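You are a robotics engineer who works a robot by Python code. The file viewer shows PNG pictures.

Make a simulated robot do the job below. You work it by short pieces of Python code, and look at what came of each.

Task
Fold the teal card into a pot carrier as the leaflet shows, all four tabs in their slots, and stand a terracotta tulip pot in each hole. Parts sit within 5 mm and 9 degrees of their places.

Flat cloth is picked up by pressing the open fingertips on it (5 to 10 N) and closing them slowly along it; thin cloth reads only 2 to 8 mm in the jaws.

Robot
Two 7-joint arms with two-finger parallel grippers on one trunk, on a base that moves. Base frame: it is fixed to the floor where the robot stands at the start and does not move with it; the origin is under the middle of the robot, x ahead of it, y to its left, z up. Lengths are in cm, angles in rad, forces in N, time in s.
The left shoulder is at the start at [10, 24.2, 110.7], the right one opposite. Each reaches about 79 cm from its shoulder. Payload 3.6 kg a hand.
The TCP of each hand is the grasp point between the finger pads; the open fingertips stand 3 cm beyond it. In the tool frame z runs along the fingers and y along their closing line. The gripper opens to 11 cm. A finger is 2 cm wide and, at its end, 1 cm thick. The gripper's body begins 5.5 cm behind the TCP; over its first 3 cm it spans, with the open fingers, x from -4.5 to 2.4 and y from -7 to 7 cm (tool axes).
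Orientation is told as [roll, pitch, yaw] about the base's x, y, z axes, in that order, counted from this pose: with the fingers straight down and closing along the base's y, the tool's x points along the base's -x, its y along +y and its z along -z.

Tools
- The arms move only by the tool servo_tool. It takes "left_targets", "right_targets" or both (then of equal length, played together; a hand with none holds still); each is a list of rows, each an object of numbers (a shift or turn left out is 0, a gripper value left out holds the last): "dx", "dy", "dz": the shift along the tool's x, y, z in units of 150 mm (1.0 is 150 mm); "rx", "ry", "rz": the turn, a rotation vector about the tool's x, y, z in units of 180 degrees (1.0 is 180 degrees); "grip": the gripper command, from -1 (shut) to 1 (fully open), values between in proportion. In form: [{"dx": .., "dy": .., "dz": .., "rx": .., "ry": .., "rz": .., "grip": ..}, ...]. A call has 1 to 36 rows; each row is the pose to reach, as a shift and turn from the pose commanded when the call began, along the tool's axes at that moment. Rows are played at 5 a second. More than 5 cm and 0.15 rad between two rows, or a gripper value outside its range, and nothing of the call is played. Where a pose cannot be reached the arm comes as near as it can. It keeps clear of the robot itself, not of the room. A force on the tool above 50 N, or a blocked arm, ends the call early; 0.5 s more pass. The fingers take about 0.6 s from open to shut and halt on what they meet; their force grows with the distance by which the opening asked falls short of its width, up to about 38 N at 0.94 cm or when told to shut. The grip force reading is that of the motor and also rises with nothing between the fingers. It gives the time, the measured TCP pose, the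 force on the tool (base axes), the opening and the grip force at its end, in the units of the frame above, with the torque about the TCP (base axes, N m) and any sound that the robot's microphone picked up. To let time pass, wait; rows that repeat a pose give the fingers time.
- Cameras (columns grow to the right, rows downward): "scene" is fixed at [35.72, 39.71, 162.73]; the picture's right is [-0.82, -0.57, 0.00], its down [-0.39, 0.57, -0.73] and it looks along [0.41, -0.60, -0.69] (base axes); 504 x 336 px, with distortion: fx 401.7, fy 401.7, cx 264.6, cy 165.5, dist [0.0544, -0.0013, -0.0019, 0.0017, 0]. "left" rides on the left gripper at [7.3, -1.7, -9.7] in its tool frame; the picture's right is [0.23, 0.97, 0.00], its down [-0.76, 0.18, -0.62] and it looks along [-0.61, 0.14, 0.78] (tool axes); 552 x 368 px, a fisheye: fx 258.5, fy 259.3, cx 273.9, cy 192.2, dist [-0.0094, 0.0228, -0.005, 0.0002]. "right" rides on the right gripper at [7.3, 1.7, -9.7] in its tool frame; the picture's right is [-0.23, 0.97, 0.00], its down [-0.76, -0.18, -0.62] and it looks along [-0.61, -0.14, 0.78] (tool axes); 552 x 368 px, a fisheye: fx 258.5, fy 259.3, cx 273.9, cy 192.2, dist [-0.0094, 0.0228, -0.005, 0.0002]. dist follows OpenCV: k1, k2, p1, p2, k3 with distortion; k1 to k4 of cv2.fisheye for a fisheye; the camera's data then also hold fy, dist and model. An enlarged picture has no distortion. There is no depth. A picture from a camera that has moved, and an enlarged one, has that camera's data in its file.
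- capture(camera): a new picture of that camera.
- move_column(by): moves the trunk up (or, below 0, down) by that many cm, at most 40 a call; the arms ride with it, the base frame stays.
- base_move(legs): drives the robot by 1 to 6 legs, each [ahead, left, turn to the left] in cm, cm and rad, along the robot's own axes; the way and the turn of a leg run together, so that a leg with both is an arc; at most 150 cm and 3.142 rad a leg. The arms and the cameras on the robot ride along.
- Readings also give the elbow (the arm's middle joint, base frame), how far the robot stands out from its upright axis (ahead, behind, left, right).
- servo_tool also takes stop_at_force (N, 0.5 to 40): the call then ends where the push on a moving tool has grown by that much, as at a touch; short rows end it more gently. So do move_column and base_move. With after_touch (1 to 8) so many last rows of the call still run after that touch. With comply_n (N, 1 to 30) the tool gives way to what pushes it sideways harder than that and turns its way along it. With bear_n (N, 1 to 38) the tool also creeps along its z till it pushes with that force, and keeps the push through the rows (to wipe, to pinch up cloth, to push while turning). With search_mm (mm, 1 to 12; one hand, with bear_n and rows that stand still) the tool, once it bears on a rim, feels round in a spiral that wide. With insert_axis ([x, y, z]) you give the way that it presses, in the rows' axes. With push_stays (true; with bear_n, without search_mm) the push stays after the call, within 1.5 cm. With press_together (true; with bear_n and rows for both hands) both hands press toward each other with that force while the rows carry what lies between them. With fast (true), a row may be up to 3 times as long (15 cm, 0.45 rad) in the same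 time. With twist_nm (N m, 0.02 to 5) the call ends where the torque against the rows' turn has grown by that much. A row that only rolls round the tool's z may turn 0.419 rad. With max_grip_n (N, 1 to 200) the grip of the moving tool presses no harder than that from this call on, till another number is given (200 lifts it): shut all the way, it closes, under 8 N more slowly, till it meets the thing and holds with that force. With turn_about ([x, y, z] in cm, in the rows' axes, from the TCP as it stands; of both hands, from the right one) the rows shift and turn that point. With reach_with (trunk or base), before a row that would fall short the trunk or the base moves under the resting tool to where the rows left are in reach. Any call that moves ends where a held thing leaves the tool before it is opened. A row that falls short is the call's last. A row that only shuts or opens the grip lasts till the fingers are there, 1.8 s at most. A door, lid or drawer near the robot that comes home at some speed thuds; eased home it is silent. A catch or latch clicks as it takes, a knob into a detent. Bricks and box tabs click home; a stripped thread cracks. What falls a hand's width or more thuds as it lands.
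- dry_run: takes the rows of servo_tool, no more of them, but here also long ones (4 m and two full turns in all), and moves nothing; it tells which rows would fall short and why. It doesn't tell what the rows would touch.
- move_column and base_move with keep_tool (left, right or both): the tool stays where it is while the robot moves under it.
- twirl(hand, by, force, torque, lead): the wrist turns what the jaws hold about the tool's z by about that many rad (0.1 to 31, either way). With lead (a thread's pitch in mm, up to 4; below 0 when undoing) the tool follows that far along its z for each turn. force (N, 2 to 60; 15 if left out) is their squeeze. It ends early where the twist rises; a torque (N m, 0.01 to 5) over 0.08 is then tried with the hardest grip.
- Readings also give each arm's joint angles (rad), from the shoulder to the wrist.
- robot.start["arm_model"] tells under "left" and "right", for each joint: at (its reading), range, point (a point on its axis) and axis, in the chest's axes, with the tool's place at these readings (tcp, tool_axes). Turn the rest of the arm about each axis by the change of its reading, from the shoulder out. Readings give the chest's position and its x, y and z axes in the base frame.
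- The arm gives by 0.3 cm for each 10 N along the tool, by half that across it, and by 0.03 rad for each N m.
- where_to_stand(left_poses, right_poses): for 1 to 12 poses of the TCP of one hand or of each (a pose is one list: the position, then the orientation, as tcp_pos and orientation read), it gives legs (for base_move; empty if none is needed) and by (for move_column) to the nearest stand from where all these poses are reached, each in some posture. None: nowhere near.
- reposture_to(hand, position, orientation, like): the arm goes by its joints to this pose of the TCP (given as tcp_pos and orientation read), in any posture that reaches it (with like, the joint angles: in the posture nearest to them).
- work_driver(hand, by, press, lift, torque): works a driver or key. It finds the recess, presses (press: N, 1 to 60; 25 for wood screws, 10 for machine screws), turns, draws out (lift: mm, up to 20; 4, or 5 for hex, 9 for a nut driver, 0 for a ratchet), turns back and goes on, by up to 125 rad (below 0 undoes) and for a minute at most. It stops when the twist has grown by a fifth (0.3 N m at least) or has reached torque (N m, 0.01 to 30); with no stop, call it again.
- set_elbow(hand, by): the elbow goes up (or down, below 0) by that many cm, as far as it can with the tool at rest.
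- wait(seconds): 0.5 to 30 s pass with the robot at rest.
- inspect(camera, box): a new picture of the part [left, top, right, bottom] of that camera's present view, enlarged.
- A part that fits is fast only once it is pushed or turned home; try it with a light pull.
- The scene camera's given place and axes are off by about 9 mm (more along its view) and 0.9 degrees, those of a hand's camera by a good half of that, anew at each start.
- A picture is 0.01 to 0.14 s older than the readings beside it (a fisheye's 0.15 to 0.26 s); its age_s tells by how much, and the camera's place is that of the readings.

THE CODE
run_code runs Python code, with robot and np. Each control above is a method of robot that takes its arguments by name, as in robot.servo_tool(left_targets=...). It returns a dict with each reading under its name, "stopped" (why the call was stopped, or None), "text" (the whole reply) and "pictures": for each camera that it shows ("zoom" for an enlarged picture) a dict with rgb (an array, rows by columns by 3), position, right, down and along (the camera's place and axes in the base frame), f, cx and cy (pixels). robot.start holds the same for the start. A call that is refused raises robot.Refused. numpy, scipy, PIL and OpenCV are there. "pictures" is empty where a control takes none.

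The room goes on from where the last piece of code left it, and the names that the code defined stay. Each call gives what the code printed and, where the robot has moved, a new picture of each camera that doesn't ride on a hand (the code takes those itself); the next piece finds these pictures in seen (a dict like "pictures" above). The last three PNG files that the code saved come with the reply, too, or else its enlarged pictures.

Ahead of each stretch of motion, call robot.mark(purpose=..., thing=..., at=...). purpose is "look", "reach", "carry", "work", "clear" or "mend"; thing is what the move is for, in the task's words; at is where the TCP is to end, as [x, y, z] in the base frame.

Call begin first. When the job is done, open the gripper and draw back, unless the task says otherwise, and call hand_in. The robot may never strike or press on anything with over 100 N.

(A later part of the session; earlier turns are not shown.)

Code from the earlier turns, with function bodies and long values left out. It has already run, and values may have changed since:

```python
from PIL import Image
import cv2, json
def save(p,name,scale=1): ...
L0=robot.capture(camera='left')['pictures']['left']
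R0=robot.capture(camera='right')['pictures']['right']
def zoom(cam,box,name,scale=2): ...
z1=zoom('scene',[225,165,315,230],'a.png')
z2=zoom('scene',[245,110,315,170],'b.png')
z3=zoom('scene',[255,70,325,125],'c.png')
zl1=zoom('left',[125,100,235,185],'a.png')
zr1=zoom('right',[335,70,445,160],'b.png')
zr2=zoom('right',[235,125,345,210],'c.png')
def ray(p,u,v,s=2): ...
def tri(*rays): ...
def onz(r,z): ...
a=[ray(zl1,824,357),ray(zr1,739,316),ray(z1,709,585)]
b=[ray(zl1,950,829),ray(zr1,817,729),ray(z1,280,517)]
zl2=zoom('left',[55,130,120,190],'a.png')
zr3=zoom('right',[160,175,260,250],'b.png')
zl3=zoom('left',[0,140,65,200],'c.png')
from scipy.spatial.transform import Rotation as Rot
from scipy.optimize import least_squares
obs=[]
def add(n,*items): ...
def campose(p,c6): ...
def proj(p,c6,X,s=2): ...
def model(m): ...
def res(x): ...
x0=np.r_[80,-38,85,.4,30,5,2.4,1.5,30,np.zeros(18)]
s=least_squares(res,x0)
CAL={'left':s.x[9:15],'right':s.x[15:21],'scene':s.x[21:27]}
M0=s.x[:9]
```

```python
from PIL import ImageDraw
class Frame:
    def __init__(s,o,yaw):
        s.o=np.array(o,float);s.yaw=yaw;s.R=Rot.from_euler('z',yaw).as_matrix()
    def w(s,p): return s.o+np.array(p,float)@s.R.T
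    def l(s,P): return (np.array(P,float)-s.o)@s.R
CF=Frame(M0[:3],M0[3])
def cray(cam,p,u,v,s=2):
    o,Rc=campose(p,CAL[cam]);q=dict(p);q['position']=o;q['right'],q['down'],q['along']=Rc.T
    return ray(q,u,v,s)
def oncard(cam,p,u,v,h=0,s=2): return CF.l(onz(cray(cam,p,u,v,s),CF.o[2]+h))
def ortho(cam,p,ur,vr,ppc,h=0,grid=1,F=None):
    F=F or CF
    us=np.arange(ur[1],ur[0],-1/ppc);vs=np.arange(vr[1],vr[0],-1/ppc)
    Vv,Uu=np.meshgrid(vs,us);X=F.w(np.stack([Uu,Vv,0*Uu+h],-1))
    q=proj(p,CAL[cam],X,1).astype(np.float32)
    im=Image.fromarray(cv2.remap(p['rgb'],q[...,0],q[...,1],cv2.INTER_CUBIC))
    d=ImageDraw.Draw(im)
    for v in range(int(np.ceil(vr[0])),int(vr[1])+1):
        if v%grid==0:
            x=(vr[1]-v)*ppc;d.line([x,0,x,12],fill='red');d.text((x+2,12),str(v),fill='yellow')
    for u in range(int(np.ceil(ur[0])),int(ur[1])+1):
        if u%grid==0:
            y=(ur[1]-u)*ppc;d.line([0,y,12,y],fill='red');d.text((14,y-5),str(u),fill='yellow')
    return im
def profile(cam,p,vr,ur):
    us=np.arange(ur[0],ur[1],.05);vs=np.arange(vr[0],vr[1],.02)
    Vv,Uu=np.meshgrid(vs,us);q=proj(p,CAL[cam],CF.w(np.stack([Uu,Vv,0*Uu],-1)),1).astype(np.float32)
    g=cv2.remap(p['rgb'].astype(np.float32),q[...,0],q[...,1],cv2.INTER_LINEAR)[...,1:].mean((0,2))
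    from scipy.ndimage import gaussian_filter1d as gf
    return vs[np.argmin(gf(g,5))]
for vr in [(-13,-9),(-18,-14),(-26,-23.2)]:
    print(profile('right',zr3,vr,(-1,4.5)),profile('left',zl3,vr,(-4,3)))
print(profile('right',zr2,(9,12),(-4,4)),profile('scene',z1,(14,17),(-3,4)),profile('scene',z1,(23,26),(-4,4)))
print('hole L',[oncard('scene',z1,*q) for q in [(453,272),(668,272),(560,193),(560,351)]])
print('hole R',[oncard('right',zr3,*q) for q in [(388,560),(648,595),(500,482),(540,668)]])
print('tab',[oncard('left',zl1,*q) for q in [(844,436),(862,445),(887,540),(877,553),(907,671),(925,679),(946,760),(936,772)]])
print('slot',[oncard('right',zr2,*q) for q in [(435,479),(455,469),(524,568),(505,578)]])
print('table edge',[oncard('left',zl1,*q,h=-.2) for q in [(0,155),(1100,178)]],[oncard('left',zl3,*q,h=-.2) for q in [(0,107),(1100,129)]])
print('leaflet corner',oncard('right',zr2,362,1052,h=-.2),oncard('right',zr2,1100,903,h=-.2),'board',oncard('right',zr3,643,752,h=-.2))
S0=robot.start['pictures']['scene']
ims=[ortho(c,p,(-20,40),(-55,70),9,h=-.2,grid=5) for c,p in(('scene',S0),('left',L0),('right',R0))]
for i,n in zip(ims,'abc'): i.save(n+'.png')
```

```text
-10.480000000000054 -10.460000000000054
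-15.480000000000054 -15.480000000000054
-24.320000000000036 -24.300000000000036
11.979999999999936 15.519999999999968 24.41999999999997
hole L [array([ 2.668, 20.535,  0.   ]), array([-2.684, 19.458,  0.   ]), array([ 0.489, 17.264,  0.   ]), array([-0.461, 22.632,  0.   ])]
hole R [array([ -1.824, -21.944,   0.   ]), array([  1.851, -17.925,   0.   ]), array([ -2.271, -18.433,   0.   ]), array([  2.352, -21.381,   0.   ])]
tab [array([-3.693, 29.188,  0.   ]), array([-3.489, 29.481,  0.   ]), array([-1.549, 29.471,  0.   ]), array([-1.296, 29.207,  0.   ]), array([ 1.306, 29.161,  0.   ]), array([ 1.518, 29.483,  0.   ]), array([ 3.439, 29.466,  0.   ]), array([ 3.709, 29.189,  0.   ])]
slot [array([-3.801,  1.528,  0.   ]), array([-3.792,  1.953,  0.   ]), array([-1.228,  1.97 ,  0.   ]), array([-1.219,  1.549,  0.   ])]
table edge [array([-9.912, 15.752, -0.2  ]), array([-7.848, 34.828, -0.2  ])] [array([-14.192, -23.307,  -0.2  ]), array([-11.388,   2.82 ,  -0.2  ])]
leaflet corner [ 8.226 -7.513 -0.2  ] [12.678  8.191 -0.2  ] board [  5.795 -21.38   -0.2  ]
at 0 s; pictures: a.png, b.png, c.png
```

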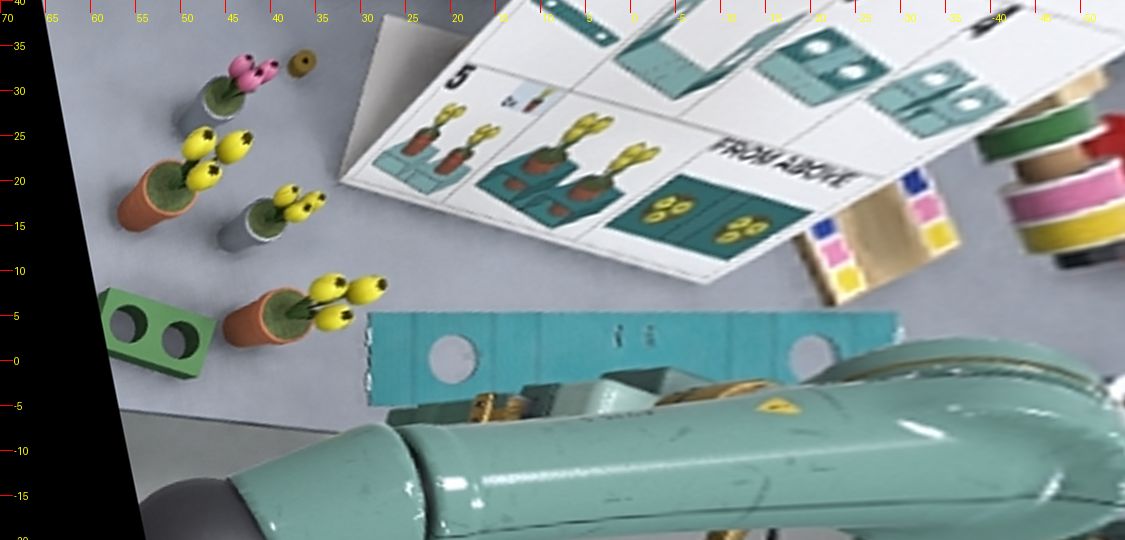

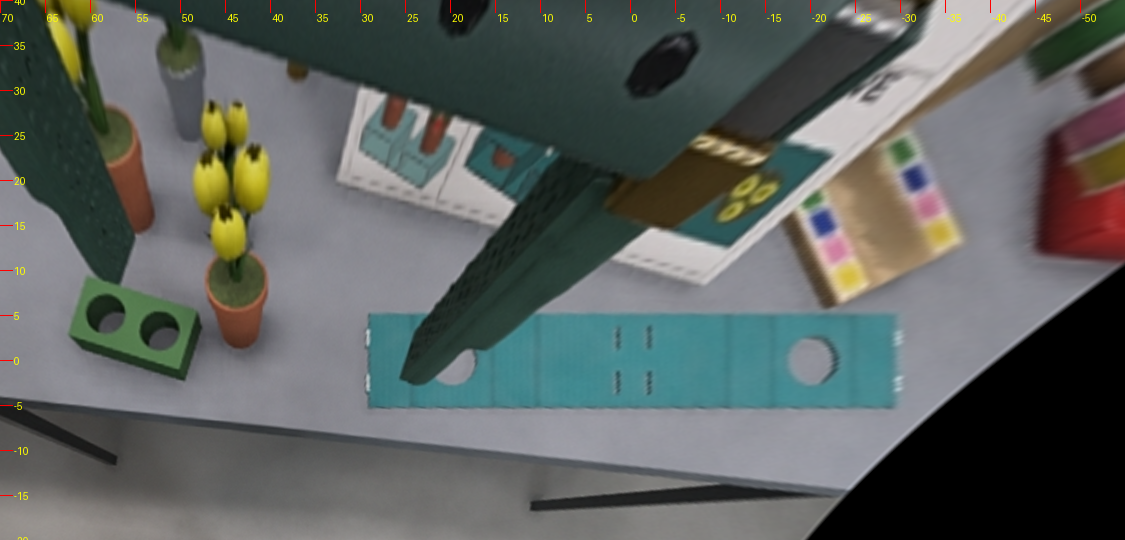

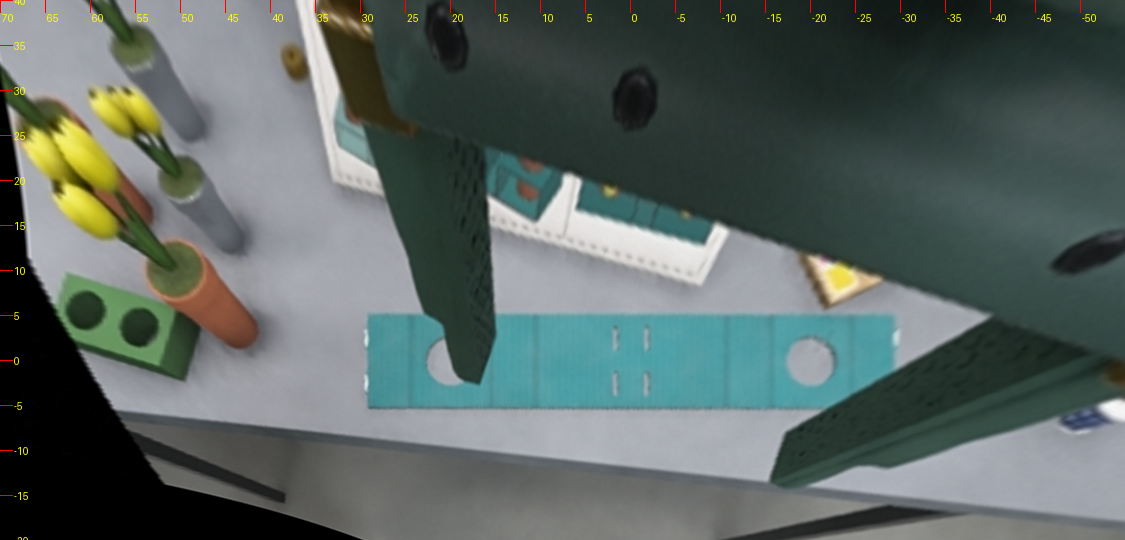

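```python
AM=robot.start['arm_model']
def orth(M):
    U,_,Vt=np.linalg.svd(M);return U@Vt
def rod(a,t):
    K=np.array([[0,-a[2],a[1]],[a[2],0,-a[0]],[-a[1],a[0],0]]);return np.eye(3)+np.sin(t)*K+(1-np.cos(t))*K@K
ARM={}
for h in AM:
    m=AM[h];ax=np.array(m['axis']);ax/=np.linalg.norm(ax,axis=1)[:,None]
    ARM[h]=dict(at=np.array(m['at']),rg=np.array(m['range']),pt=np.array(m['point']),ax=ax,tcp=np.array(m['tcp']),R=orth(np.array(m['tool_axes']).T))
def fk(h,q):
    m=ARM[h];R=np.eye(3);t=np.zeros(3);P=[];A=[]
    for i in range(7):
        P.append(R@m['pt'][i]+t);A.append(R@m['ax'][i])
        Ri=rod(m['ax'][i],q[i]-m['at'][i]);t=t+R@(m['pt'][i]-Ri@m['pt'][i]);R=R@Ri
    return R@m['tcp']+t,R@m['R'],np.array(P),np.array(A)
for h in AM:
    p,R,P,A=fk(h,np.zeros(7));print(h,p,R,P,sep='\n')
zs1=zoom('scene',[200,200,285,280],'a.png')
zs2=zoom('scene',[120,240,205,320],'b.png')
zs3=zoom('scene',[210,90,275,150],'c.png')
```

```text
left
[  1.995  24.157 -78.992]
[[-1.     0.     0.001]
 [ 0.     1.    -0.   ]
 [-0.001 -0.    -1.   ]]
[[  1.92   17.39    0.01 ]
 [  1.921  24.19    0.008]
 [  1.93   24.189  -9.353]
 [  4.856  24.182 -31.183]
 [  1.947  24.178 -40.401]
 [  1.968  24.172 -59.993]
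 [  1.977  24.161 -65.5  ]]
right
[  2.    -24.189 -78.97 ]
[[-1.    -0.     0.001]
 [-0.     1.    -0.   ]
 [-0.001 -0.    -1.   ]]
[[  1.92  -17.35    0.02 ]
 [  1.919 -24.15    0.022]
 [  1.927 -24.158  -9.33 ]
 [  4.86  -24.164 -31.178]
 [  1.957 -24.165 -40.388]
 [  1.977 -24.172 -59.974]
 [  1.991 -24.176 -65.476]]
at 0 s; pictures: a.png, b.png, c.png
```

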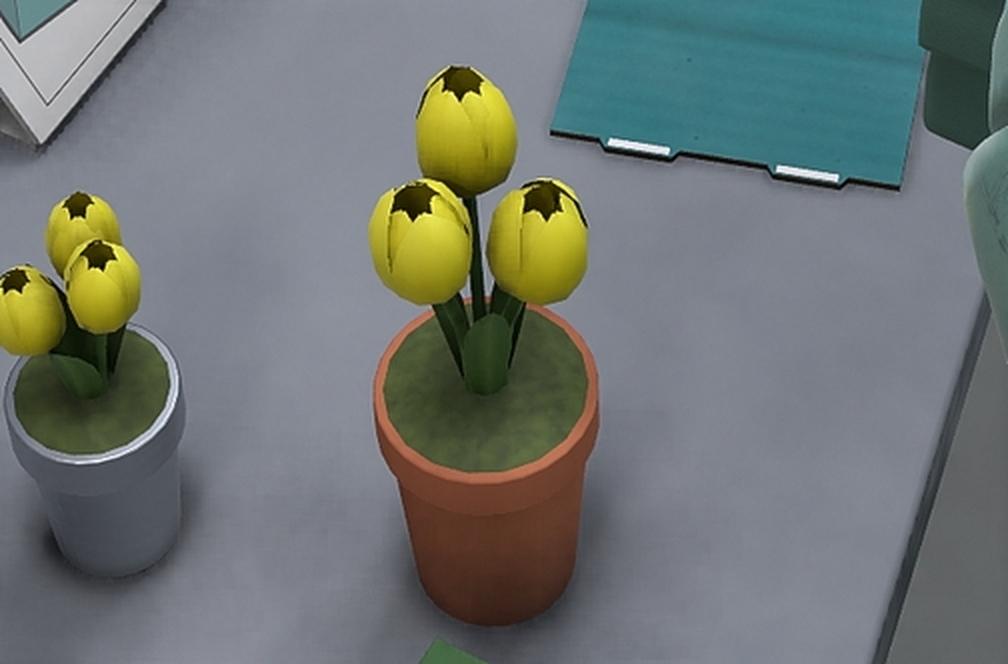

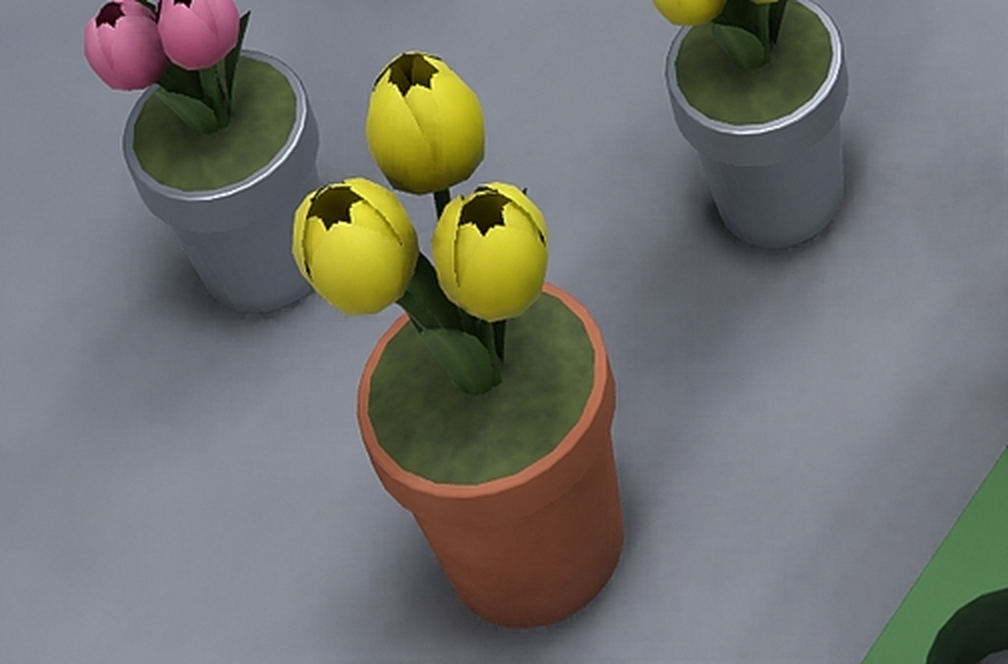

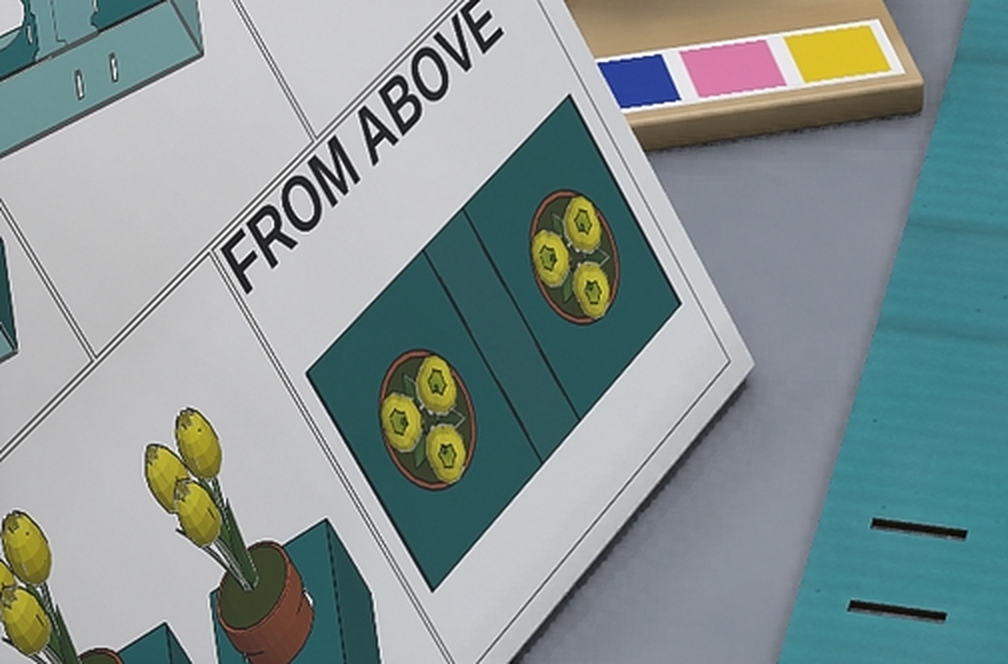

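```python
ZT=85.75
e1=CF.w([-7.848,34.828,0]);e2=CF.w([-14.192,-23.307,0]);ev=(e1-e2)/np.linalg.norm(e1-e2)
tyaw=np.arctan2(ev[1],ev[0])-np.pi/2
o=e2+ev*((CF.o-e2)@ev);o[2]=ZT
TF=Frame(o,tyaw);print('table frame',TF.o,tyaw,'card in T',TF.l(CF.o),'robot in T',TF.l([-.21,-.05,0]))
LA,LB,LC,V1=5.0,8.85,4.83,10.5
def chain(t1,t2,t3,d):
    a=np.radians(t1);b=a+np.radians(t2);c=b+np.radians(t3)
    return V1+LA*np.cos(a)+LB*np.cos(b)+d*np.cos(c),LA*np.sin(a)+LB*np.sin(b)+d*np.sin(c),c
def pinchpose(s,t,F,d=2.4,u=-5.7,up=1,lean=0):
    v,z,c=chain(*t,d)
    Rf=np.array([[0,0,up],[0,-up,0],[1,0,0]],float).T   # final: x up, z along u
    Rf=rod([0,1,0],lean)@Rf
    R=rod([1,0,0],s*(c-1.5*np.pi))@Rf
    return F.w([u,s*v,z-.12]),F.R@R
def logR(R): return Rot.from_matrix(R).as_rotvec()
def sub1(k,p,q):
    p=p-k*(k@p);q=q-k*(k@q);return np.arctan2(k@np.cross(p,q),p@q)
def three(a,b,c,R):
    # R=rod(a,q1)rod(b,q2)rod(c,q3)
    t=R@c;A=a@c-(a@b)*(b@c);B=a@np.cross(b,c);C=a@t-(a@b)*(b@c);r=np.hypot(A,B)
    if abs(C)>r: return []
    out=[]
    for sg in(1,-1):
        q2=np.arctan2(B,A)+sg*np.arccos(C/r);q2=(q2+np.pi)%(2*np.pi)-np.pi
        q1=sub1(a,rod(b,q2)@c,t);M=(rod(a,q1)@rod(b,q2)).T@R
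        n=np.cross(c,b);q3=sub1(c,n,M@n);out.append([q1,q2,q3])
    return out
Z0={h:fk(h,np.zeros(7)) for h in ARM}
TAB={}
for h in ARM:
    qs=np.linspace(.23,2.6,200);P,A=Z0[h][2:]
    TAB[h]=(qs,np.array([np.linalg.norm(rod(A[3],q)@(P[5]-P[3])+P[3]-P[1]) for q in qs]))
def ik(h,p,R,sw):
    # chest frame; sw: 0 elbow down, + outward
    p0,R0_,P,A=Z0[h];S=P[1];W=p-R[:,2]*19.0;d=np.linalg.norm(W-S)
    qs,ds=TAB[h]
    if d>ds.max() or d<ds.min(): return []
    q4=np.interp(-d,-ds,qs);W0=rod(A[3],q4)@(P[5]-P[3])+P[3]-S;E0=P[3]-S
    def fr(w,e):
        w=w/np.linalg.norm(w);e=e-w*(w@e);e/=np.linalg.norm(e);return np.array([w,e,np.cross(w,e)]).T
    w=(W-S)/d;ref=np.array([-.3,0,-1.]);ref=ref-w*(w@ref)
    e=rod(w,sw*(1 if h=='left' else -1))@ref
    Rs=fr(W-S,e)@fr(W0,E0).T;out=[]
    for a in three(A[0],A[1],A[2],Rs):
        if abs(a[1])>np.pi/2: continue
        for b in three(A[4],A[5],A[6],(Rs@rod(A[3],q4)).T@R@R0_.T): out.append(np.array(a+[q4]+b))
    return out
def chest(D,v=0,z=111.09,pitch=.2256,x=8.35):
    return TF.w([-D+x,v,z-ZT]),TF.R@rod([0,1,0],pitch)
def ikw(h,pose,ch,sw): return ik(h,ch[1].T@(pose[0]-ch[0]),ch[1].T@pose[1],sw)
C1=Frame(TF.w([2.2,0,.23]),tyaw)
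path=[(0,0,0),(45,20,0),(90,35,10),(90,45,55),(90,55,90),(90,90,90)]
np.set_printoptions(precision=2,linewidth=200)
for D in(66,):
  for sw in(0,.5,1.0,1.5):
    print('D',D,'sw',sw)
    for t in path:
        so=ikw('left',pinchpose(1,t,C1),chest(D),sw)
        print(t,so[0] if so else None,so[1][4:] if so else None)
```

```text
table frame [ 69.538 -41.507  85.75 ] 0.2963983065534699 card in T [11.58  0.    0.23] robot in T [-54.598  60.021 -85.75 ]
D 66 sw 0
(0, 0, 0) [ 0.29  0.03  0.05  1.81 -3.06  0.36 -1.8 ] [ 0.27 -0.37  1.53]
(45, 20, 0) [ 0.48 -0.11 -0.11  2.08  2.71  0.91 -2.88] [ 0.05 -0.91  0.74]
(90, 35, 10) [ 0.49 -0.4  -0.37  1.86  2.18  0.83  2.46] [-0.53 -0.83 -0.24]
(90, 45, 55) [ 0.45 -0.4  -0.4   1.78  2.07  0.74  1.68] [-0.69 -0.74 -1.08]
(90, 55, 90) [ 0.42 -0.38 -0.4   1.73  2.02  0.68  1.01] [-0.78 -0.68 -1.78]
(90, 90, 90) [ 0.38 -0.34 -0.39  1.6   1.82  0.56  0.72] [-1.03 -0.56 -2.14]
D 66 sw 0.5
(0, 0, 0) [ 0.34  0.41 -0.29  1.81  2.4   0.49 -0.68] [-0.5  -0.49  2.71]
(45, 20, 0) [ 0.59  0.29 -0.4   2.08  2.5   1.05 -2.35] [-0.07 -1.05  1.36]
(90, 35, 10) [ 0.68 -0.06 -0.65  1.86  2.09  1.17  2.76] [-0.41 -1.17  0.26]
(90, 45, 55) [ 0.65 -0.08 -0.69  1.78  2.    1.11  1.93] [-0.54 -1.11 -0.61]
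(90, 55, 90) [ 0.62 -0.06 -0.7   1.73  1.96  1.05  1.25] [-0.62 -1.05 -1.32]
(90, 90, 90) [ 0.57 -0.05 -0.72  1.6   1.83  0.95  0.87] [-0.8  -0.95 -1.76]
D 66 sw 1.0
(0, 0, 0) [ 0.56  0.74 -0.74  1.81  2.11  0.82 -0.19] [-0.61 -0.82 -2.91]
(45, 20, 0) [ 0.85  0.64 -0.8   2.08  2.39  1.26 -1.92] [-0.05 -1.26  1.92]
(90, 35, 10) [ 0.97  0.2  -0.99  1.86  2.1   1.49  3.01] [-0.17 -1.49  0.73]
(90, 45, 55) [ 0.93  0.16 -1.03  1.78  2.03  1.45  2.14] [-0.27 -1.45 -0.16]
(90, 55, 90) [ 0.9   0.17 -1.06  1.73  2.    1.41  1.44] [-0.34 -1.41 -0.9 ]
(90, 90, 90) [ 0.84  0.17 -1.1   1.6   1.91  1.32  1.01] [-0.49 -1.32 -1.39]
D 66 sw 1.5
(0, 0, 0) [ 1.06  0.92 -1.44  1.81  2.04  1.17  0.08] [-0.46 -1.17 -2.42]
(45, 20, 0) [ 1.35  0.82 -1.42  2.08  2.36  1.47 -1.54] [ 0.07 -1.47  2.45]
(90, 35, 10) [ 1.34  0.34 -1.41  1.86  2.2   1.76 -3.01] [ 0.14 -1.76  1.21]
(90, 45, 55) [ 1.29  0.28 -1.45  1.78  2.14  1.74  2.37] [ 0.07 -1.74  0.3 ]
(90, 55, 90) [ 1.26  0.28 -1.48  1.73  2.1   1.71  1.65] [ 0.   -1.71 -0.45]
(90, 90, 90) [ 1.18  0.25 -1.54  1.6   2.03  1.64  1.18] [-0.13 -1.64 -0.98]
at 0 s; pictures: none, as the robot has not moved
```

```python
def holdpose(s,F,u=1.7,v=6.5,h=0,tilt=np.radians(40),head=np.radians(45)):
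    # s=+1: left hand, on the +v side. h: height of the lowest fingertip corner over the card top
    Rb=np.array([[1,0,0],[0,-1,0],[0,0,-1]],float).T   # fingers down, camera ahead
    R=rod([0,0,1],-s*head)@rod([0,1,0],-tilt)@Rb
    tip=np.array([u,s*v,h]);return F.w(tip-R@np.array([-1,0,3.])),F.R@R
for D in(62,):
  for h,s in(('left',1),('right',-1)):
    for sw in(0.3,.8,1.3):
      print(h,'D',D,'sw',sw)
      for n,ps in [('hold0',holdpose(s,CF)),('hold1',holdpose(s,C1)),('hold2',holdpose(s,C1,h=5))]+[(t,pinchpose(s,t,C1)) for t in path]+[('pre',pinchpose(s,(0,0,0),C1,u=-10))]:
        so=ikw(h,ps,chest(D),sw)
        print(n,so[0] if so else None,so[1][4:] if so else None)
```

```text
left D 62 sw 0.3
hold0 [ 1.19 -0.04 -0.28  1.03 -3.12  1.56 -0.84] [ 0.94 -1.56 -3.06]
hold1 [ 0.94  0.02 -0.29  1.52  3.07  1.87 -0.94] [ 1.12 -1.87 -2.89]
hold2 [ 1.03  0.01 -0.27  1.55  3.    2.03 -0.98] [ 1.22 -2.03 -2.76]
(0, 0, 0) [ 0.17  0.27 -0.12  1.95  2.64  0.41 -1.04] [-0.29 -0.42  2.31]
(45, 20, 0) [ 0.43  0.15 -0.29  2.23  2.54  1.05 -2.58] [-0.04 -1.05  1.13]
(90, 35, 10) [ 0.5  -0.18 -0.59  2.    2.05  1.1   2.61] [-0.49 -1.1   0.06]
(90, 45, 55) [ 0.46 -0.18 -0.63  1.91  1.96  1.03  1.8 ] [-0.63 -1.03 -0.79]
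(90, 55, 90) [ 0.43 -0.16 -0.63  1.87  1.92  0.96  1.13] [-0.71 -0.96 -1.5 ]
(90, 90, 90) [ 0.38 -0.13 -0.64  1.74  1.79  0.86  0.77] [-0.91 -0.86 -1.92]
pre [ 0.03  0.27 -0.1   2.09  2.61  0.41 -1.02] [-0.32 -0.41  2.33]
left D 62 sw 0.8
hold0 [ 1.3   0.17 -0.73  1.03 -2.68  1.36 -0.55] [ 1.23 -1.36 -2.92]
hold1 [ 1.1   0.31 -0.69  1.52 -2.77  1.57 -0.53] [ 1.3  -1.57 -2.74]
hold2 [ 1.18  0.31 -0.67  1.55 -2.78  1.7  -0.54] [ 1.4  -1.7  -2.65]
(0, 0, 0) [ 0.31  0.65 -0.49  1.95  2.14  0.72 -0.36] [-0.63 -0.72 -3.13]
(45, 20, 0) [ 0.63  0.54 -0.61  2.23  2.37  1.26 -2.13] [-0.08 -1.26  1.71]
(90, 35, 10) [ 0.77  0.12 -0.88  2.    2.01  1.47  2.84] [-0.28 -1.47  0.55]
(90, 45, 55) [ 0.74  0.1  -0.93  1.91  1.94  1.42  1.99] [-0.39 -1.42 -0.34]
(90, 55, 90) [ 0.7   0.12 -0.95  1.87  1.9   1.36  1.3 ] [-0.47 -1.37 -1.07]
(90, 90, 90) [ 0.65  0.13 -0.98  1.74  1.81  1.27  0.89] [-0.62 -1.27 -1.54]
pre [ 0.15  0.68 -0.43  2.09  2.08  0.75 -0.36] [-0.67 -0.75 -3.11]
left D 62 sw 1.3
hold0 [ 1.5   0.3  -1.22  1.03 -2.24  1.1  -0.31] [ 1.5  -1.1  -2.86]
hold1 [ 1.39  0.51 -1.19  1.52 -2.37  1.2  -0.18] [ 1.44 -1.2  -2.66]
hold2 [ 1.47  0.51 -1.16  1.55 -2.34  1.31 -0.2 ] [ 1.53 -1.31 -2.6 ]
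(0, 0, 0) [ 0.71  0.94 -1.08  1.95  1.99  1.1  -0.07] [-0.55 -1.1  -2.61]
(45, 20, 0) [ 1.05  0.82 -1.13  2.23  2.29  1.5  -1.75] [ 0.02 -1.5   2.26]
(90, 35, 10) [ 1.13  0.32 -1.26  2.    2.04  1.81  3.06] [ 0.03 -1.81  1.05]
(90, 45, 55) [ 1.1   0.27 -1.31  1.91  1.98  1.78  2.17] [-0.05 -1.78  0.13]
(90, 55, 90) [ 1.06  0.28 -1.34  1.87  1.95  1.73  1.46] [-0.12 -1.73 -0.61]
(90, 90, 90) [ 0.99  0.27 -1.39  1.74  1.89  1.65  1.01] [-0.26 -1.65 -1.13]
pre [ 0.56  0.99 -1.02  2.09  1.92  1.17 -0.1 ] [-0.59 -1.17 -2.61]
right D 62 sw 0.3
hold0 [ 1.34 -0.04 -0.27  0.71 -2.9   1.49 -1.13] [ 1.11 -1.49  2.88]
hold1 [ 0.94  0.02 -0.29  1.52  3.07  1.87 -0.94] [ 1.12 -1.87 -2.89]
hold2 [ 1.03  0.01 -0.27  1.55  3.    2.03 -0.98] [ 1.22 -2.03 -2.76]
(0, 0, 0) [ 0.17  0.27 -0.12  1.95  2.64  0.41 -1.04] [-0.29 -0.41  2.31]
(45, 20, 0) [ 0.43  0.15 -0.29  2.23  2.54  1.05 -2.58] [-0.04 -1.05  1.13]
(90, 35, 10) [ 0.5  -0.18 -0.59  2.    2.05  1.1   2.61] [-0.49 -1.1   0.06]
(90, 45, 55) [ 0.46 -0.18 -0.63  1.91  1.96  1.03  1.8 ] [-0.63 -1.03 -0.8 ]
(90, 55, 90) [ 0.43 -0.16 -0.63  1.87  1.92  0.96  1.13] [-0.71 -0.96 -1.5 ]
(90, 90, 90) [ 0.38 -0.13 -0.64  1.74  1.79  0.85  0.77] [-0.91 -0.85 -1.92]
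pre [ 0.03  0.27 -0.09  2.09  2.61  0.41 -1.02] [-0.32 -0.41  2.33]
right D 62 sw 0.8
hold0 [ 1.42  0.1  -0.75  0.71 -2.42  1.32 -0.95] [ 1.47 -1.32  2.93]
hold1 [ 1.1   0.31 -0.69  1.52 -2.77  1.57 -0.53] [ 1.3  -1.57 -2.74]
hold2 [ 1.18  0.31 -0.67  1.55 -2.78  1.7  -0.54] [ 1.4  -1.7  -2.65]
(0, 0, 0) [ 0.31  0.65 -0.49  1.95  2.14  0.72 -0.36] [-0.63 -0.72 -3.13]
(45, 20, 0) [ 0.63  0.54 -0.61  2.23  2.37  1.26 -2.13] [-0.08 -1.26  1.71]
(90, 35, 10) [ 0.77  0.12 -0.88  2.    2.01  1.47  2.84] [-0.28 -1.47  0.55]
(90, 45, 55) [ 0.74  0.1  -0.93  1.91  1.94  1.42  1.99] [-0.39 -1.42 -0.34]
(90, 55, 90) [ 0.7   0.12 -0.95  1.87  1.9   1.36  1.3 ] [-0.47 -1.36 -1.07]
(90, 90, 90) [ 0.65  0.13 -0.98  1.74  1.81  1.27  0.89] [-0.62 -1.27 -1.55]
pre [ 0.15  0.67 -0.43  2.09  2.08  0.75 -0.36] [-0.68 -0.75 -3.11]
right D 62 sw 1.3
hold0 [ 1.56  0.19 -1.24  0.71 -1.9   1.11 -0.83] [ 1.84 -1.11  2.92]
hold1 [ 1.39  0.51 -1.19  1.52 -2.37  1.2  -0.18] [ 1.44 -1.2  -2.66]
hold2 [ 1.47  0.51 -1.16  1.55 -2.34  1.31 -0.2 ] [ 1.53 -1.31 -2.6 ]
(0, 0, 0) [ 0.71  0.94 -1.08  1.95  1.99  1.1  -0.06] [-0.55 -1.1  -2.61]
(45, 20, 0) [ 1.05  0.82 -1.13  2.23  2.29  1.5  -1.75] [ 0.02 -1.5   2.26]
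(90, 35, 10) [ 1.13  0.32 -1.25  2.    2.04  1.81  3.06] [ 0.03 -1.81  1.05]
(90, 45, 55) [ 1.1   0.27 -1.31  1.91  1.98  1.77  2.17] [-0.06 -1.78  0.13]
(90, 55, 90) [ 1.06  0.28 -1.34  1.87  1.95  1.73  1.47] [-0.12 -1.73 -0.61]
(90, 90, 90) [ 0.99  0.27 -1.39  1.74  1.88  1.65  1.02] [-0.26 -1.65 -1.13]
pre [ 0.56  0.99 -1.02  2.09  1.92  1.17 -0.1 ] [-0.59 -1.17 -2.61]
at 0 s; pictures: none, as the robot has not moved
```

```python
h,s='left',1
for D,z in((55,111),(57,111),(54,119)):
    print('D',D,z)
    for head,tilt in((90,30),(75,30),(75,40),(100,30)):
      for sw in(0.3,.9,1.5):
        out=[]
        for F in(CF,C1):
            so=ikw(h,holdpose(s,F,u=1.2,head=np.radians(head),tilt=np.radians(tilt)),chest(D,z=z),sw);out.append(so[1] if so else None)
        print(head,tilt,sw,*out)
    for sw in(0.3,.7):
      for t in [(0,0,0),(20,10,0),(45,20,0),(65,30,0),(90,35,10),(90,90,90)]:
        so=ikw(h,pinchpose(s,t,C1),chest(D,z=z),sw);print(sw,t,so[1] if so else None)
      so=ikw(h,pinchpose(s,(0,0,0),C1,u=-10),chest(D,z=z),sw);print('pre',so[1] if so else None)
def rpy(R):
    Rd=np.diag([-1.,1,-1]);return Rot.from_matrix(R@Rd.T).as_euler('xyz')
def Rof(o): return Rot.from_euler('xyz',o).as_matrix()@np.diag([-1.,1,-1])
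def plist(ps): return [float(x) for x in np.r_[ps[0],rpy(ps[1])]]
r=robot.where_to_stand(left_poses=[plist(holdpose(1,CF,head=np.pi/2,tilt=.52))]+[plist(pinchpose(1,t,C1)) for t in path],right_poses=[plist(pinchpose(-1,t,C1)) for t in path])
print(r['text'])
```

```text
D 55 111
90 30 0.3 [ 1.28 -0.02 -0.27  0.91  1.48 -2.14  2.79] [ 1.03  0.03 -0.28  1.44  1.83 -2.56 -3.08]
90 30 0.9 [ 1.41  0.19 -0.83  0.91  1.85 -1.81  2.76] [ 1.22  0.35 -0.78  1.44  1.93 -1.96  3.02]
90 30 1.5 [ 1.65  0.3  -1.43  0.91  2.24 -1.45  2.62] [ 1.59  0.52 -1.41  1.44  2.14 -1.42  2.81]
75 30 0.3 [ 1.18 -0.01 -0.28  1.11  1.37 -2.09  3.06] [ 0.96  0.03 -0.28  1.57  1.66 -2.45 -2.91]
75 30 0.9 [ 1.34  0.24 -0.82  1.11  1.69 -1.73  3.08] [ 1.16  0.38 -0.77  1.57  1.77 -1.88 -3.  ]
75 30 1.5 [ 1.63  0.38 -1.42  1.11  2.02 -1.31  2.97] [ 1.57  0.57 -1.4   1.57  1.93 -1.32 -3.13]
75 40 0.3 [ 1.1   0.06 -0.27  1.21  1.45 -1.93  2.96] [ 0.89  0.1  -0.26  1.62  1.65 -2.19 -3.09]
75 40 0.9 [ 1.27  0.34 -0.81  1.21  1.73 -1.52  2.96] [ 1.1   0.47 -0.76  1.62  1.77 -1.63  3.12]
75 40 1.5 [ 1.59  0.48 -1.45  1.21  2.06 -1.09  2.82] [ 1.54  0.66 -1.43  1.62  1.95 -1.07  2.97]
100 30 0.3 [ 1.37 -0.04 -0.27  0.72  1.51 -2.16  2.59] [ 1.08  0.01 -0.28  1.33  1.94 -2.66  3.11]
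100 30 0.9 [ 1.48  0.13 -0.84  0.72  1.93 -1.88  2.55] [ 1.26  0.32 -0.8   1.33  2.03 -2.04  2.86]
100 30 1.5 [ 1.66  0.21 -1.44  0.72  2.37 -1.59  2.41] [ 1.6   0.48 -1.42  1.33  2.26 -1.52  2.62]
0.3 (0, 0, 0) [-0.06  0.27 -0.08  2.16 -0.36 -0.4   2.35]
0.3 (20, 10, 0) [ 0.04  0.28 -0.11  2.36 -0.08 -0.73  1.71]
0.3 (45, 20, 0) [ 0.25  0.17 -0.32  2.47 -0.08 -1.12  1.14]
0.3 (65, 30, 0) [ 0.35 -0.01 -0.53  2.41 -0.27 -1.25  0.65]
0.3 (90, 35, 10) [ 0.34 -0.15 -0.72  2.21 -0.57 -1.2   0.07]
0.3 (90, 90, 90) [ 0.21 -0.07 -0.75  1.95 -0.96 -0.95 -1.9 ]
pre [-0.21  0.27 -0.05  2.27 -0.46 -0.36  2.41]
0.7 (0, 0, 0) [ 0.01  0.61 -0.32  2.16 -0.7  -0.68  3.06]
0.7 (20, 10, 0) [ 0.13  0.62 -0.33  2.36 -0.32 -0.92  2.3 ]
0.7 (45, 20, 0) [ 0.41  0.5  -0.54  2.47 -0.12 -1.33  1.62]
0.7 (65, 30, 0) [ 0.56  0.28 -0.74  2.41 -0.18 -1.54  1.09]
0.7 (90, 35, 10) [ 0.59  0.08 -0.91  2.21 -0.39 -1.55  0.45]
0.7 (90, 90, 90) [ 0.46  0.14 -1.    1.95 -0.72 -1.33 -1.61]
pre [-0.15  0.61 -0.28  2.27 -0.8  -0.68  3.12]
D 57 111
90 30 0.3 [ 1.39 -0.04 -0.27  0.69  1.4  -2.02  2.65] [ 1.08  0.02 -0.28  1.32  1.75 -2.47  3.09]
90 30 0.9 [ 1.49  0.12 -0.84  0.69  1.84 -1.77  2.63] [ 1.27  0.32 -0.8   1.32  1.92 -1.94  2.95]
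90 30 1.5 [ 1.67  0.2  -1.44  0.69  2.29 -1.5   2.52] [ 1.61  0.48 -1.42  1.32  2.17 -1.43  2.75]
75 30 0.3 [ 1.26 -0.03 -0.27  0.95  1.31 -2.    2.96] [ 1.01  0.02 -0.28  1.47  1.6  -2.38 -3.  ]
75 30 0.9 [ 1.4   0.19 -0.83  0.95  1.69 -1.69  2.98] [ 1.21  0.35 -0.78  1.47  1.76 -1.85 -3.07]
75 30 1.5 [ 1.64  0.31 -1.43  0.95  2.07 -1.33  2.88] [ 1.58  0.53 -1.41  1.47  1.97 -1.33  3.08]
75 40 0.3 [ 1.17  0.04 -0.27  1.06  1.42 -1.86  2.88] [ 0.94  0.1  -0.26  1.52  1.62 -2.15  3.12]
75 40 0.9 [ 1.33  0.29 -0.83  1.06  1.75 -1.5   2.87] [ 1.15  0.44 -0.77  1.52  1.78 -1.61  3.06]
75 40 1.5 [ 1.61  0.41 -1.45  1.06  2.13 -1.11  2.74] [ 1.56  0.62 -1.44  1.52  2.   -1.09  2.9 ]
100 30 0.3 [ 1.57 -0.09 -0.26  0.3   1.38 -1.93  2.31] [ 1.14  0.   -0.28  1.21  1.85 -2.56  2.97]
100 30 0.9 [ 1.61 -0.02 -0.85  0.3   1.91 -1.82  2.31] [ 1.31  0.28 -0.81  1.21  2.02 -2.02  2.78]
100 30 1.5 [ 1.69  0.02 -1.44  0.3   2.45 -1.69  2.24] [ 1.62  0.42 -1.42  1.21  2.29 -1.54  2.56]
0.3 (0, 0, 0) [ 0.01  0.27 -0.09  2.11 -0.33 -0.41  2.33]
0.3 (20, 10, 0) [ 0.11  0.27 -0.12  2.3  -0.07 -0.74  1.71]
0.3 (45, 20, 0) [ 0.3   0.16 -0.31  2.4  -0.06 -1.11  1.14]
0.3 (65, 30, 0) [ 0.39 -0.02 -0.5   2.34 -0.24 -1.23  0.65]
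0.3 (90, 35, 10) [ 0.39 -0.16 -0.68  2.16 -0.54 -1.17  0.06]
0.3 (90, 90, 90) [ 0.26 -0.09 -0.72  1.89 -0.93 -0.93 -1.91]
pre [-0.14  0.27 -0.07  2.22 -0.4  -0.39  2.38]
0.7 (0, 0, 0) [ 0.09  0.6  -0.35  2.11 -0.66 -0.68  3.05]
0.7 (20, 10, 0) [ 0.2   0.62 -0.35  2.3  -0.29 -0.91  2.29]
0.7 (45, 20, 0) [ 0.46  0.49 -0.53  2.4  -0.1  -1.3   1.61]
0.7 (65, 30, 0) [ 0.6   0.27 -0.71  2.34 -0.16 -1.5   1.08]
0.7 (90, 35, 10) [ 0.62  0.08 -0.88  2.16 -0.37 -1.51  0.45]
0.7 (90, 90, 90) [ 0.49  0.12 -0.97  1.89 -0.7  -1.29 -1.62]
pre [-0.07  0.61 -0.3   2.22 -0.75 -0.68  3.09]
D 54 119
90 30 0.3 [ 1.15 -0.02 -0.29  0.88  1.35 -1.94  2.61] [ 0.88  0.04 -0.3   1.41  1.57 -2.28  2.89]
90 30 0.9 [ 1.29  0.19 -0.85  0.88  1.74 -1.64  2.61] [ 1.08  0.36 -0.81  1.41  1.77 -1.78  2.84]
90 30 1.5 [ 1.52  0.29 -1.46  0.88  2.15 -1.31  2.5 ] [ 1.45  0.52 -1.45  1.41  2.   -1.27  2.7 ]
75 30 0.3 [ 1.05 -0.   -0.3   1.09  1.23 -1.88  2.88] [ 0.8   0.05 -0.31  1.54  1.42 -2.17  3.09]
75 30 0.9 [ 1.21  0.24 -0.84  1.09  1.57 -1.55  2.94] [ 1.02  0.39 -0.8   1.54  1.6  -1.69  3.12]
75 30 1.5 [ 1.49  0.37 -1.45  1.09  1.91 -1.16  2.88] [ 1.42  0.56 -1.44  1.54  1.78 -1.17  3.06]
75 40 0.3 [ 0.98  0.06 -0.29  1.16  1.34 -1.73  2.77] [ 0.74  0.11 -0.28  1.57  1.47 -1.96  2.94]
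75 40 0.9 [ 1.14  0.33 -0.83  1.16  1.64 -1.36  2.8 ] [ 0.96  0.47 -0.78  1.57  1.63 -1.46  2.94]
75 40 1.5 [ 1.45  0.46 -1.47  1.16  1.99 -0.95  2.7 ] [ 1.39  0.65 -1.46  1.57  1.82 -0.94  2.86]
100 30 0.3 [ 1.25 -0.04 -0.29  0.68  1.39 -1.96  2.4 ] [ 0.93  0.03 -0.3   1.31  1.66 -2.36  2.77]
100 30 0.9 [ 1.36  0.12 -0.86  0.68  1.83 -1.71  2.39] [ 1.12  0.32 -0.82  1.31  1.86 -1.86  2.68]
100 30 1.5 [ 1.53  0.2  -1.46  0.68  2.29 -1.45  2.28] [ 1.46  0.47 -1.45  1.31  2.13 -1.37  2.5 ]
0.3 (0, 0, 0) [-0.11  0.25 -0.11  1.93 -1.37 -0.22 -3.04]
0.3 (20, 10, 0) [-0.09  0.26 -0.14  2.17 -0.52 -0.42  1.95]
0.3 (45, 20, 0) [ 0.04  0.21 -0.33  2.33 -0.41 -0.77  1.28]
0.3 (65, 30, 0) [ 0.15  0.09 -0.55  2.3  -0.55 -0.96  0.83]
0.3 (90, 35, 10) [ 0.2  -0.04 -0.74  2.1  -0.81 -1.01  0.31]
0.3 (90, 90, 90) [ 0.16 -0.03 -0.75  1.74 -1.26 -0.87 -1.54]
pre [-0.25  0.25 -0.09  2.02 -1.61 -0.23 -2.8 ]
0.7 (0, 0, 0) [-0.02  0.56 -0.39  1.93 -1.21 -0.61 -2.77]
0.7 (20, 10, 0) [ 0.01  0.59 -0.39  2.17 -0.76 -0.73  2.58]
0.7 (45, 20, 0) [ 0.21  0.53 -0.58  2.33 -0.49 -1.07  1.78]
0.7 (65, 30, 0) [ 0.38  0.36 -0.8   2.3  -0.48 -1.3   1.24]
0.7 (90, 35, 10) [ 0.46  0.18 -0.97  2.1  -0.62 -1.39  0.64]
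0.7 (90, 90, 90) [ 0.39  0.15 -1.04  1.74 -0.94 -1.24 -1.36]
pre [-0.17  0.57 -0.36  2.02 -1.31 -0.63 -2.7 ]
code11:19: UserWarning: Gimbal lock detected. Setting third angle to zero since it is not possible to uniquely determine all angles.
  r=robot.where_to_stand(left_poses=[plist(holdpose(1,CF,head=np.pi/2,tilt=.52))]+[plist(pinchpose(1,t,C1)) for t in path],right_poses=[plist(pinchpose(-1,t,C1)) for t in path])
legs: [[15.0, -30.0, 0.0], [0.0, 0.0, -0.262]]
by: 0.0
at 0 s; pictures: scene
```

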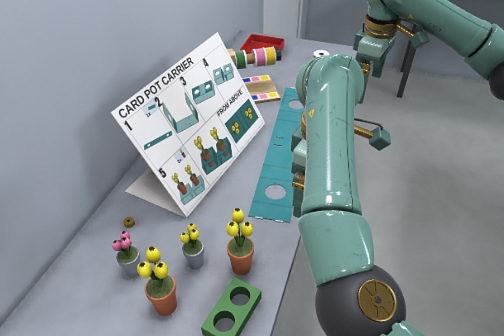

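```python
import warnings;warnings.filterwarnings('ignore')
ST=dict(robot.start)
def upd(r):
    for k,v in r.items():
        if k!='pictures': ST[k]=v
    return r
def meas(h): return np.array(ST[h+'_tcp_pos'],float),Rof(ST[h+'_orientation'])
def leg_to(P,yaw):
    x,y,hd=ST['robot x, y, heading'];th=yaw-hd
    d=rod([0,0,1],-hd)[:2,:2]@(np.array(P[:2])-[x,y])
    if abs(th)>1e-4:
        V=np.array([[np.sin(th),-(1-np.cos(th))],[1-np.cos(th),np.sin(th)]])/th;d=np.linalg.solve(V,d)
    return [float(d[0]),float(d[1]),float(th)]
def mark(purpose,thing,p): robot.mark(purpose=purpose,thing=thing,at=[float(round(x,1)) for x in p])
lg=leg_to(TF.w([-57,0,0]),tyaw);print(lg)
mark('reach','teal card',holdpose(1,CF,u=1.4,head=np.pi/2)[0])
r=upd(robot.base_move(legs=[lg]));print(r['text'])
print(TF.l(list(ST['robot x, y, heading'][:2])+[0]))
```

```text
[6.510895525749211, -59.93660047866949, 0.2963983065534699]
time_s: 3.7
left_tcp_pos: [68.51, -45.11, 113.77]
left_orientation: [0.0, 0.002, 0.384]
left_ft_force: [0.0, -0.2, -0.1]
left_moment: [-0.02, -0.02, 0.0]
left_opening: 10.99
left_grip_force: 0.1
left_joint angles: [2.178, -0.124, -1.396, 0.834, 2.74, -2.466, 2.072]
left_elbow: [46.61, -29.43, 122.63]
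right_tcp_pos: [83.37, -75.18, 115.7]
right_orientation: [-0.003, -0.001, 0.384]
right_ft_force: [0.9, -0.3, -0.5]
right_moment: [-0.04, -0.02, 0.0]
right_opening: 11.0
right_grip_force: 0.0
right_joint angles: [2.269, 0.649, -1.63, 0.876, 2.81, -2.63, 1.253]
right_elbow: [59.13, -86.55, 122.66]
trunk travel left (down, up): [-22.5, 53.8]
robot x, y, heading: [14.97, -57.63, 0.299]
stands out: [65.2, 31.9, 30.2, 46.8]
chest position: [22.88, -55.1, 111.14]
chest axes: [[0.9309, 0.2888, -0.2237], [-0.2964, 0.9551, -0.0004], [0.2135, 0.0667, 0.9747]]
[-56.9    0.52 -85.75]
at 4 s; pictures: scene
```

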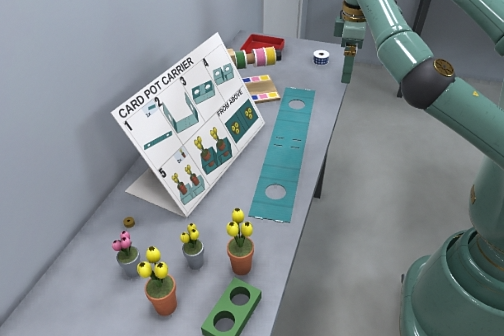

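```python
L1=robot.capture(camera='left')['pictures']['left']
R1=robot.capture(camera='right')['pictures']['right']
S1=seen['scene']
def zoom_at(cam,full,X,half,name,scale=2):
    q=proj(full,CAL[cam],X,1);H,W=full['rgb'].shape[:2]
    box=[int(max(0,q[0]-half)),int(max(0,q[1]-half*.67)),int(min(W,q[0]+half)),int(min(H,q[1]+half*.67))]
    return zoom(cam,box,name,scale)
def overlay(cam,p,pts,name,s=2):
    im=Image.fromarray(p['rgb']);im=im.resize((im.width*s,im.height*s),Image.LANCZOS);d=ImageDraw.Draw(im)
    for n,X in pts.items():
        u,v=proj(p,CAL[cam],X,s)
        if 0<u<im.width and 0<v<im.height:
            d.ellipse([u-2,v-2,u+2,v+2],fill='red');d.text((u+6,v+4),n,fill='yellow');print(name,n,round(u,1),round(v,1))
    im.save(name)
P0=model(M0)
y1=zoom_at('left',L1,CF.w([0,0,0]),45,'a.png');overlay('left',y1,P0,'a.png')
y2=zoom_at('right',R1,CF.w([0,-26,0]),45,'b.png');overlay('right',y2,P0,'b.png')
y3=zoom_at('left',L1,CF.w([0,27,0]),40,'c.png');overlay('left',y3,P0,'c.png')
```

```text
a.png sLF 647.7 737.0
a.png sRF 413.0 693.9
a.png sLN 728.5 434.4
a.png sRN 477.3 385.0
b.png C 351.0 929.5
b.png D 266.7 309.0
b.png tRF 322.6 788.1
b.png tRN 281.4 490.2
c.png A 802.6 341.6
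c.png B 460.7 805.1
c.png tLN 712.5 475.5
c.png tLF 547.6 698.2
at 4 s; pictures: a.png, b.png, c.png
```

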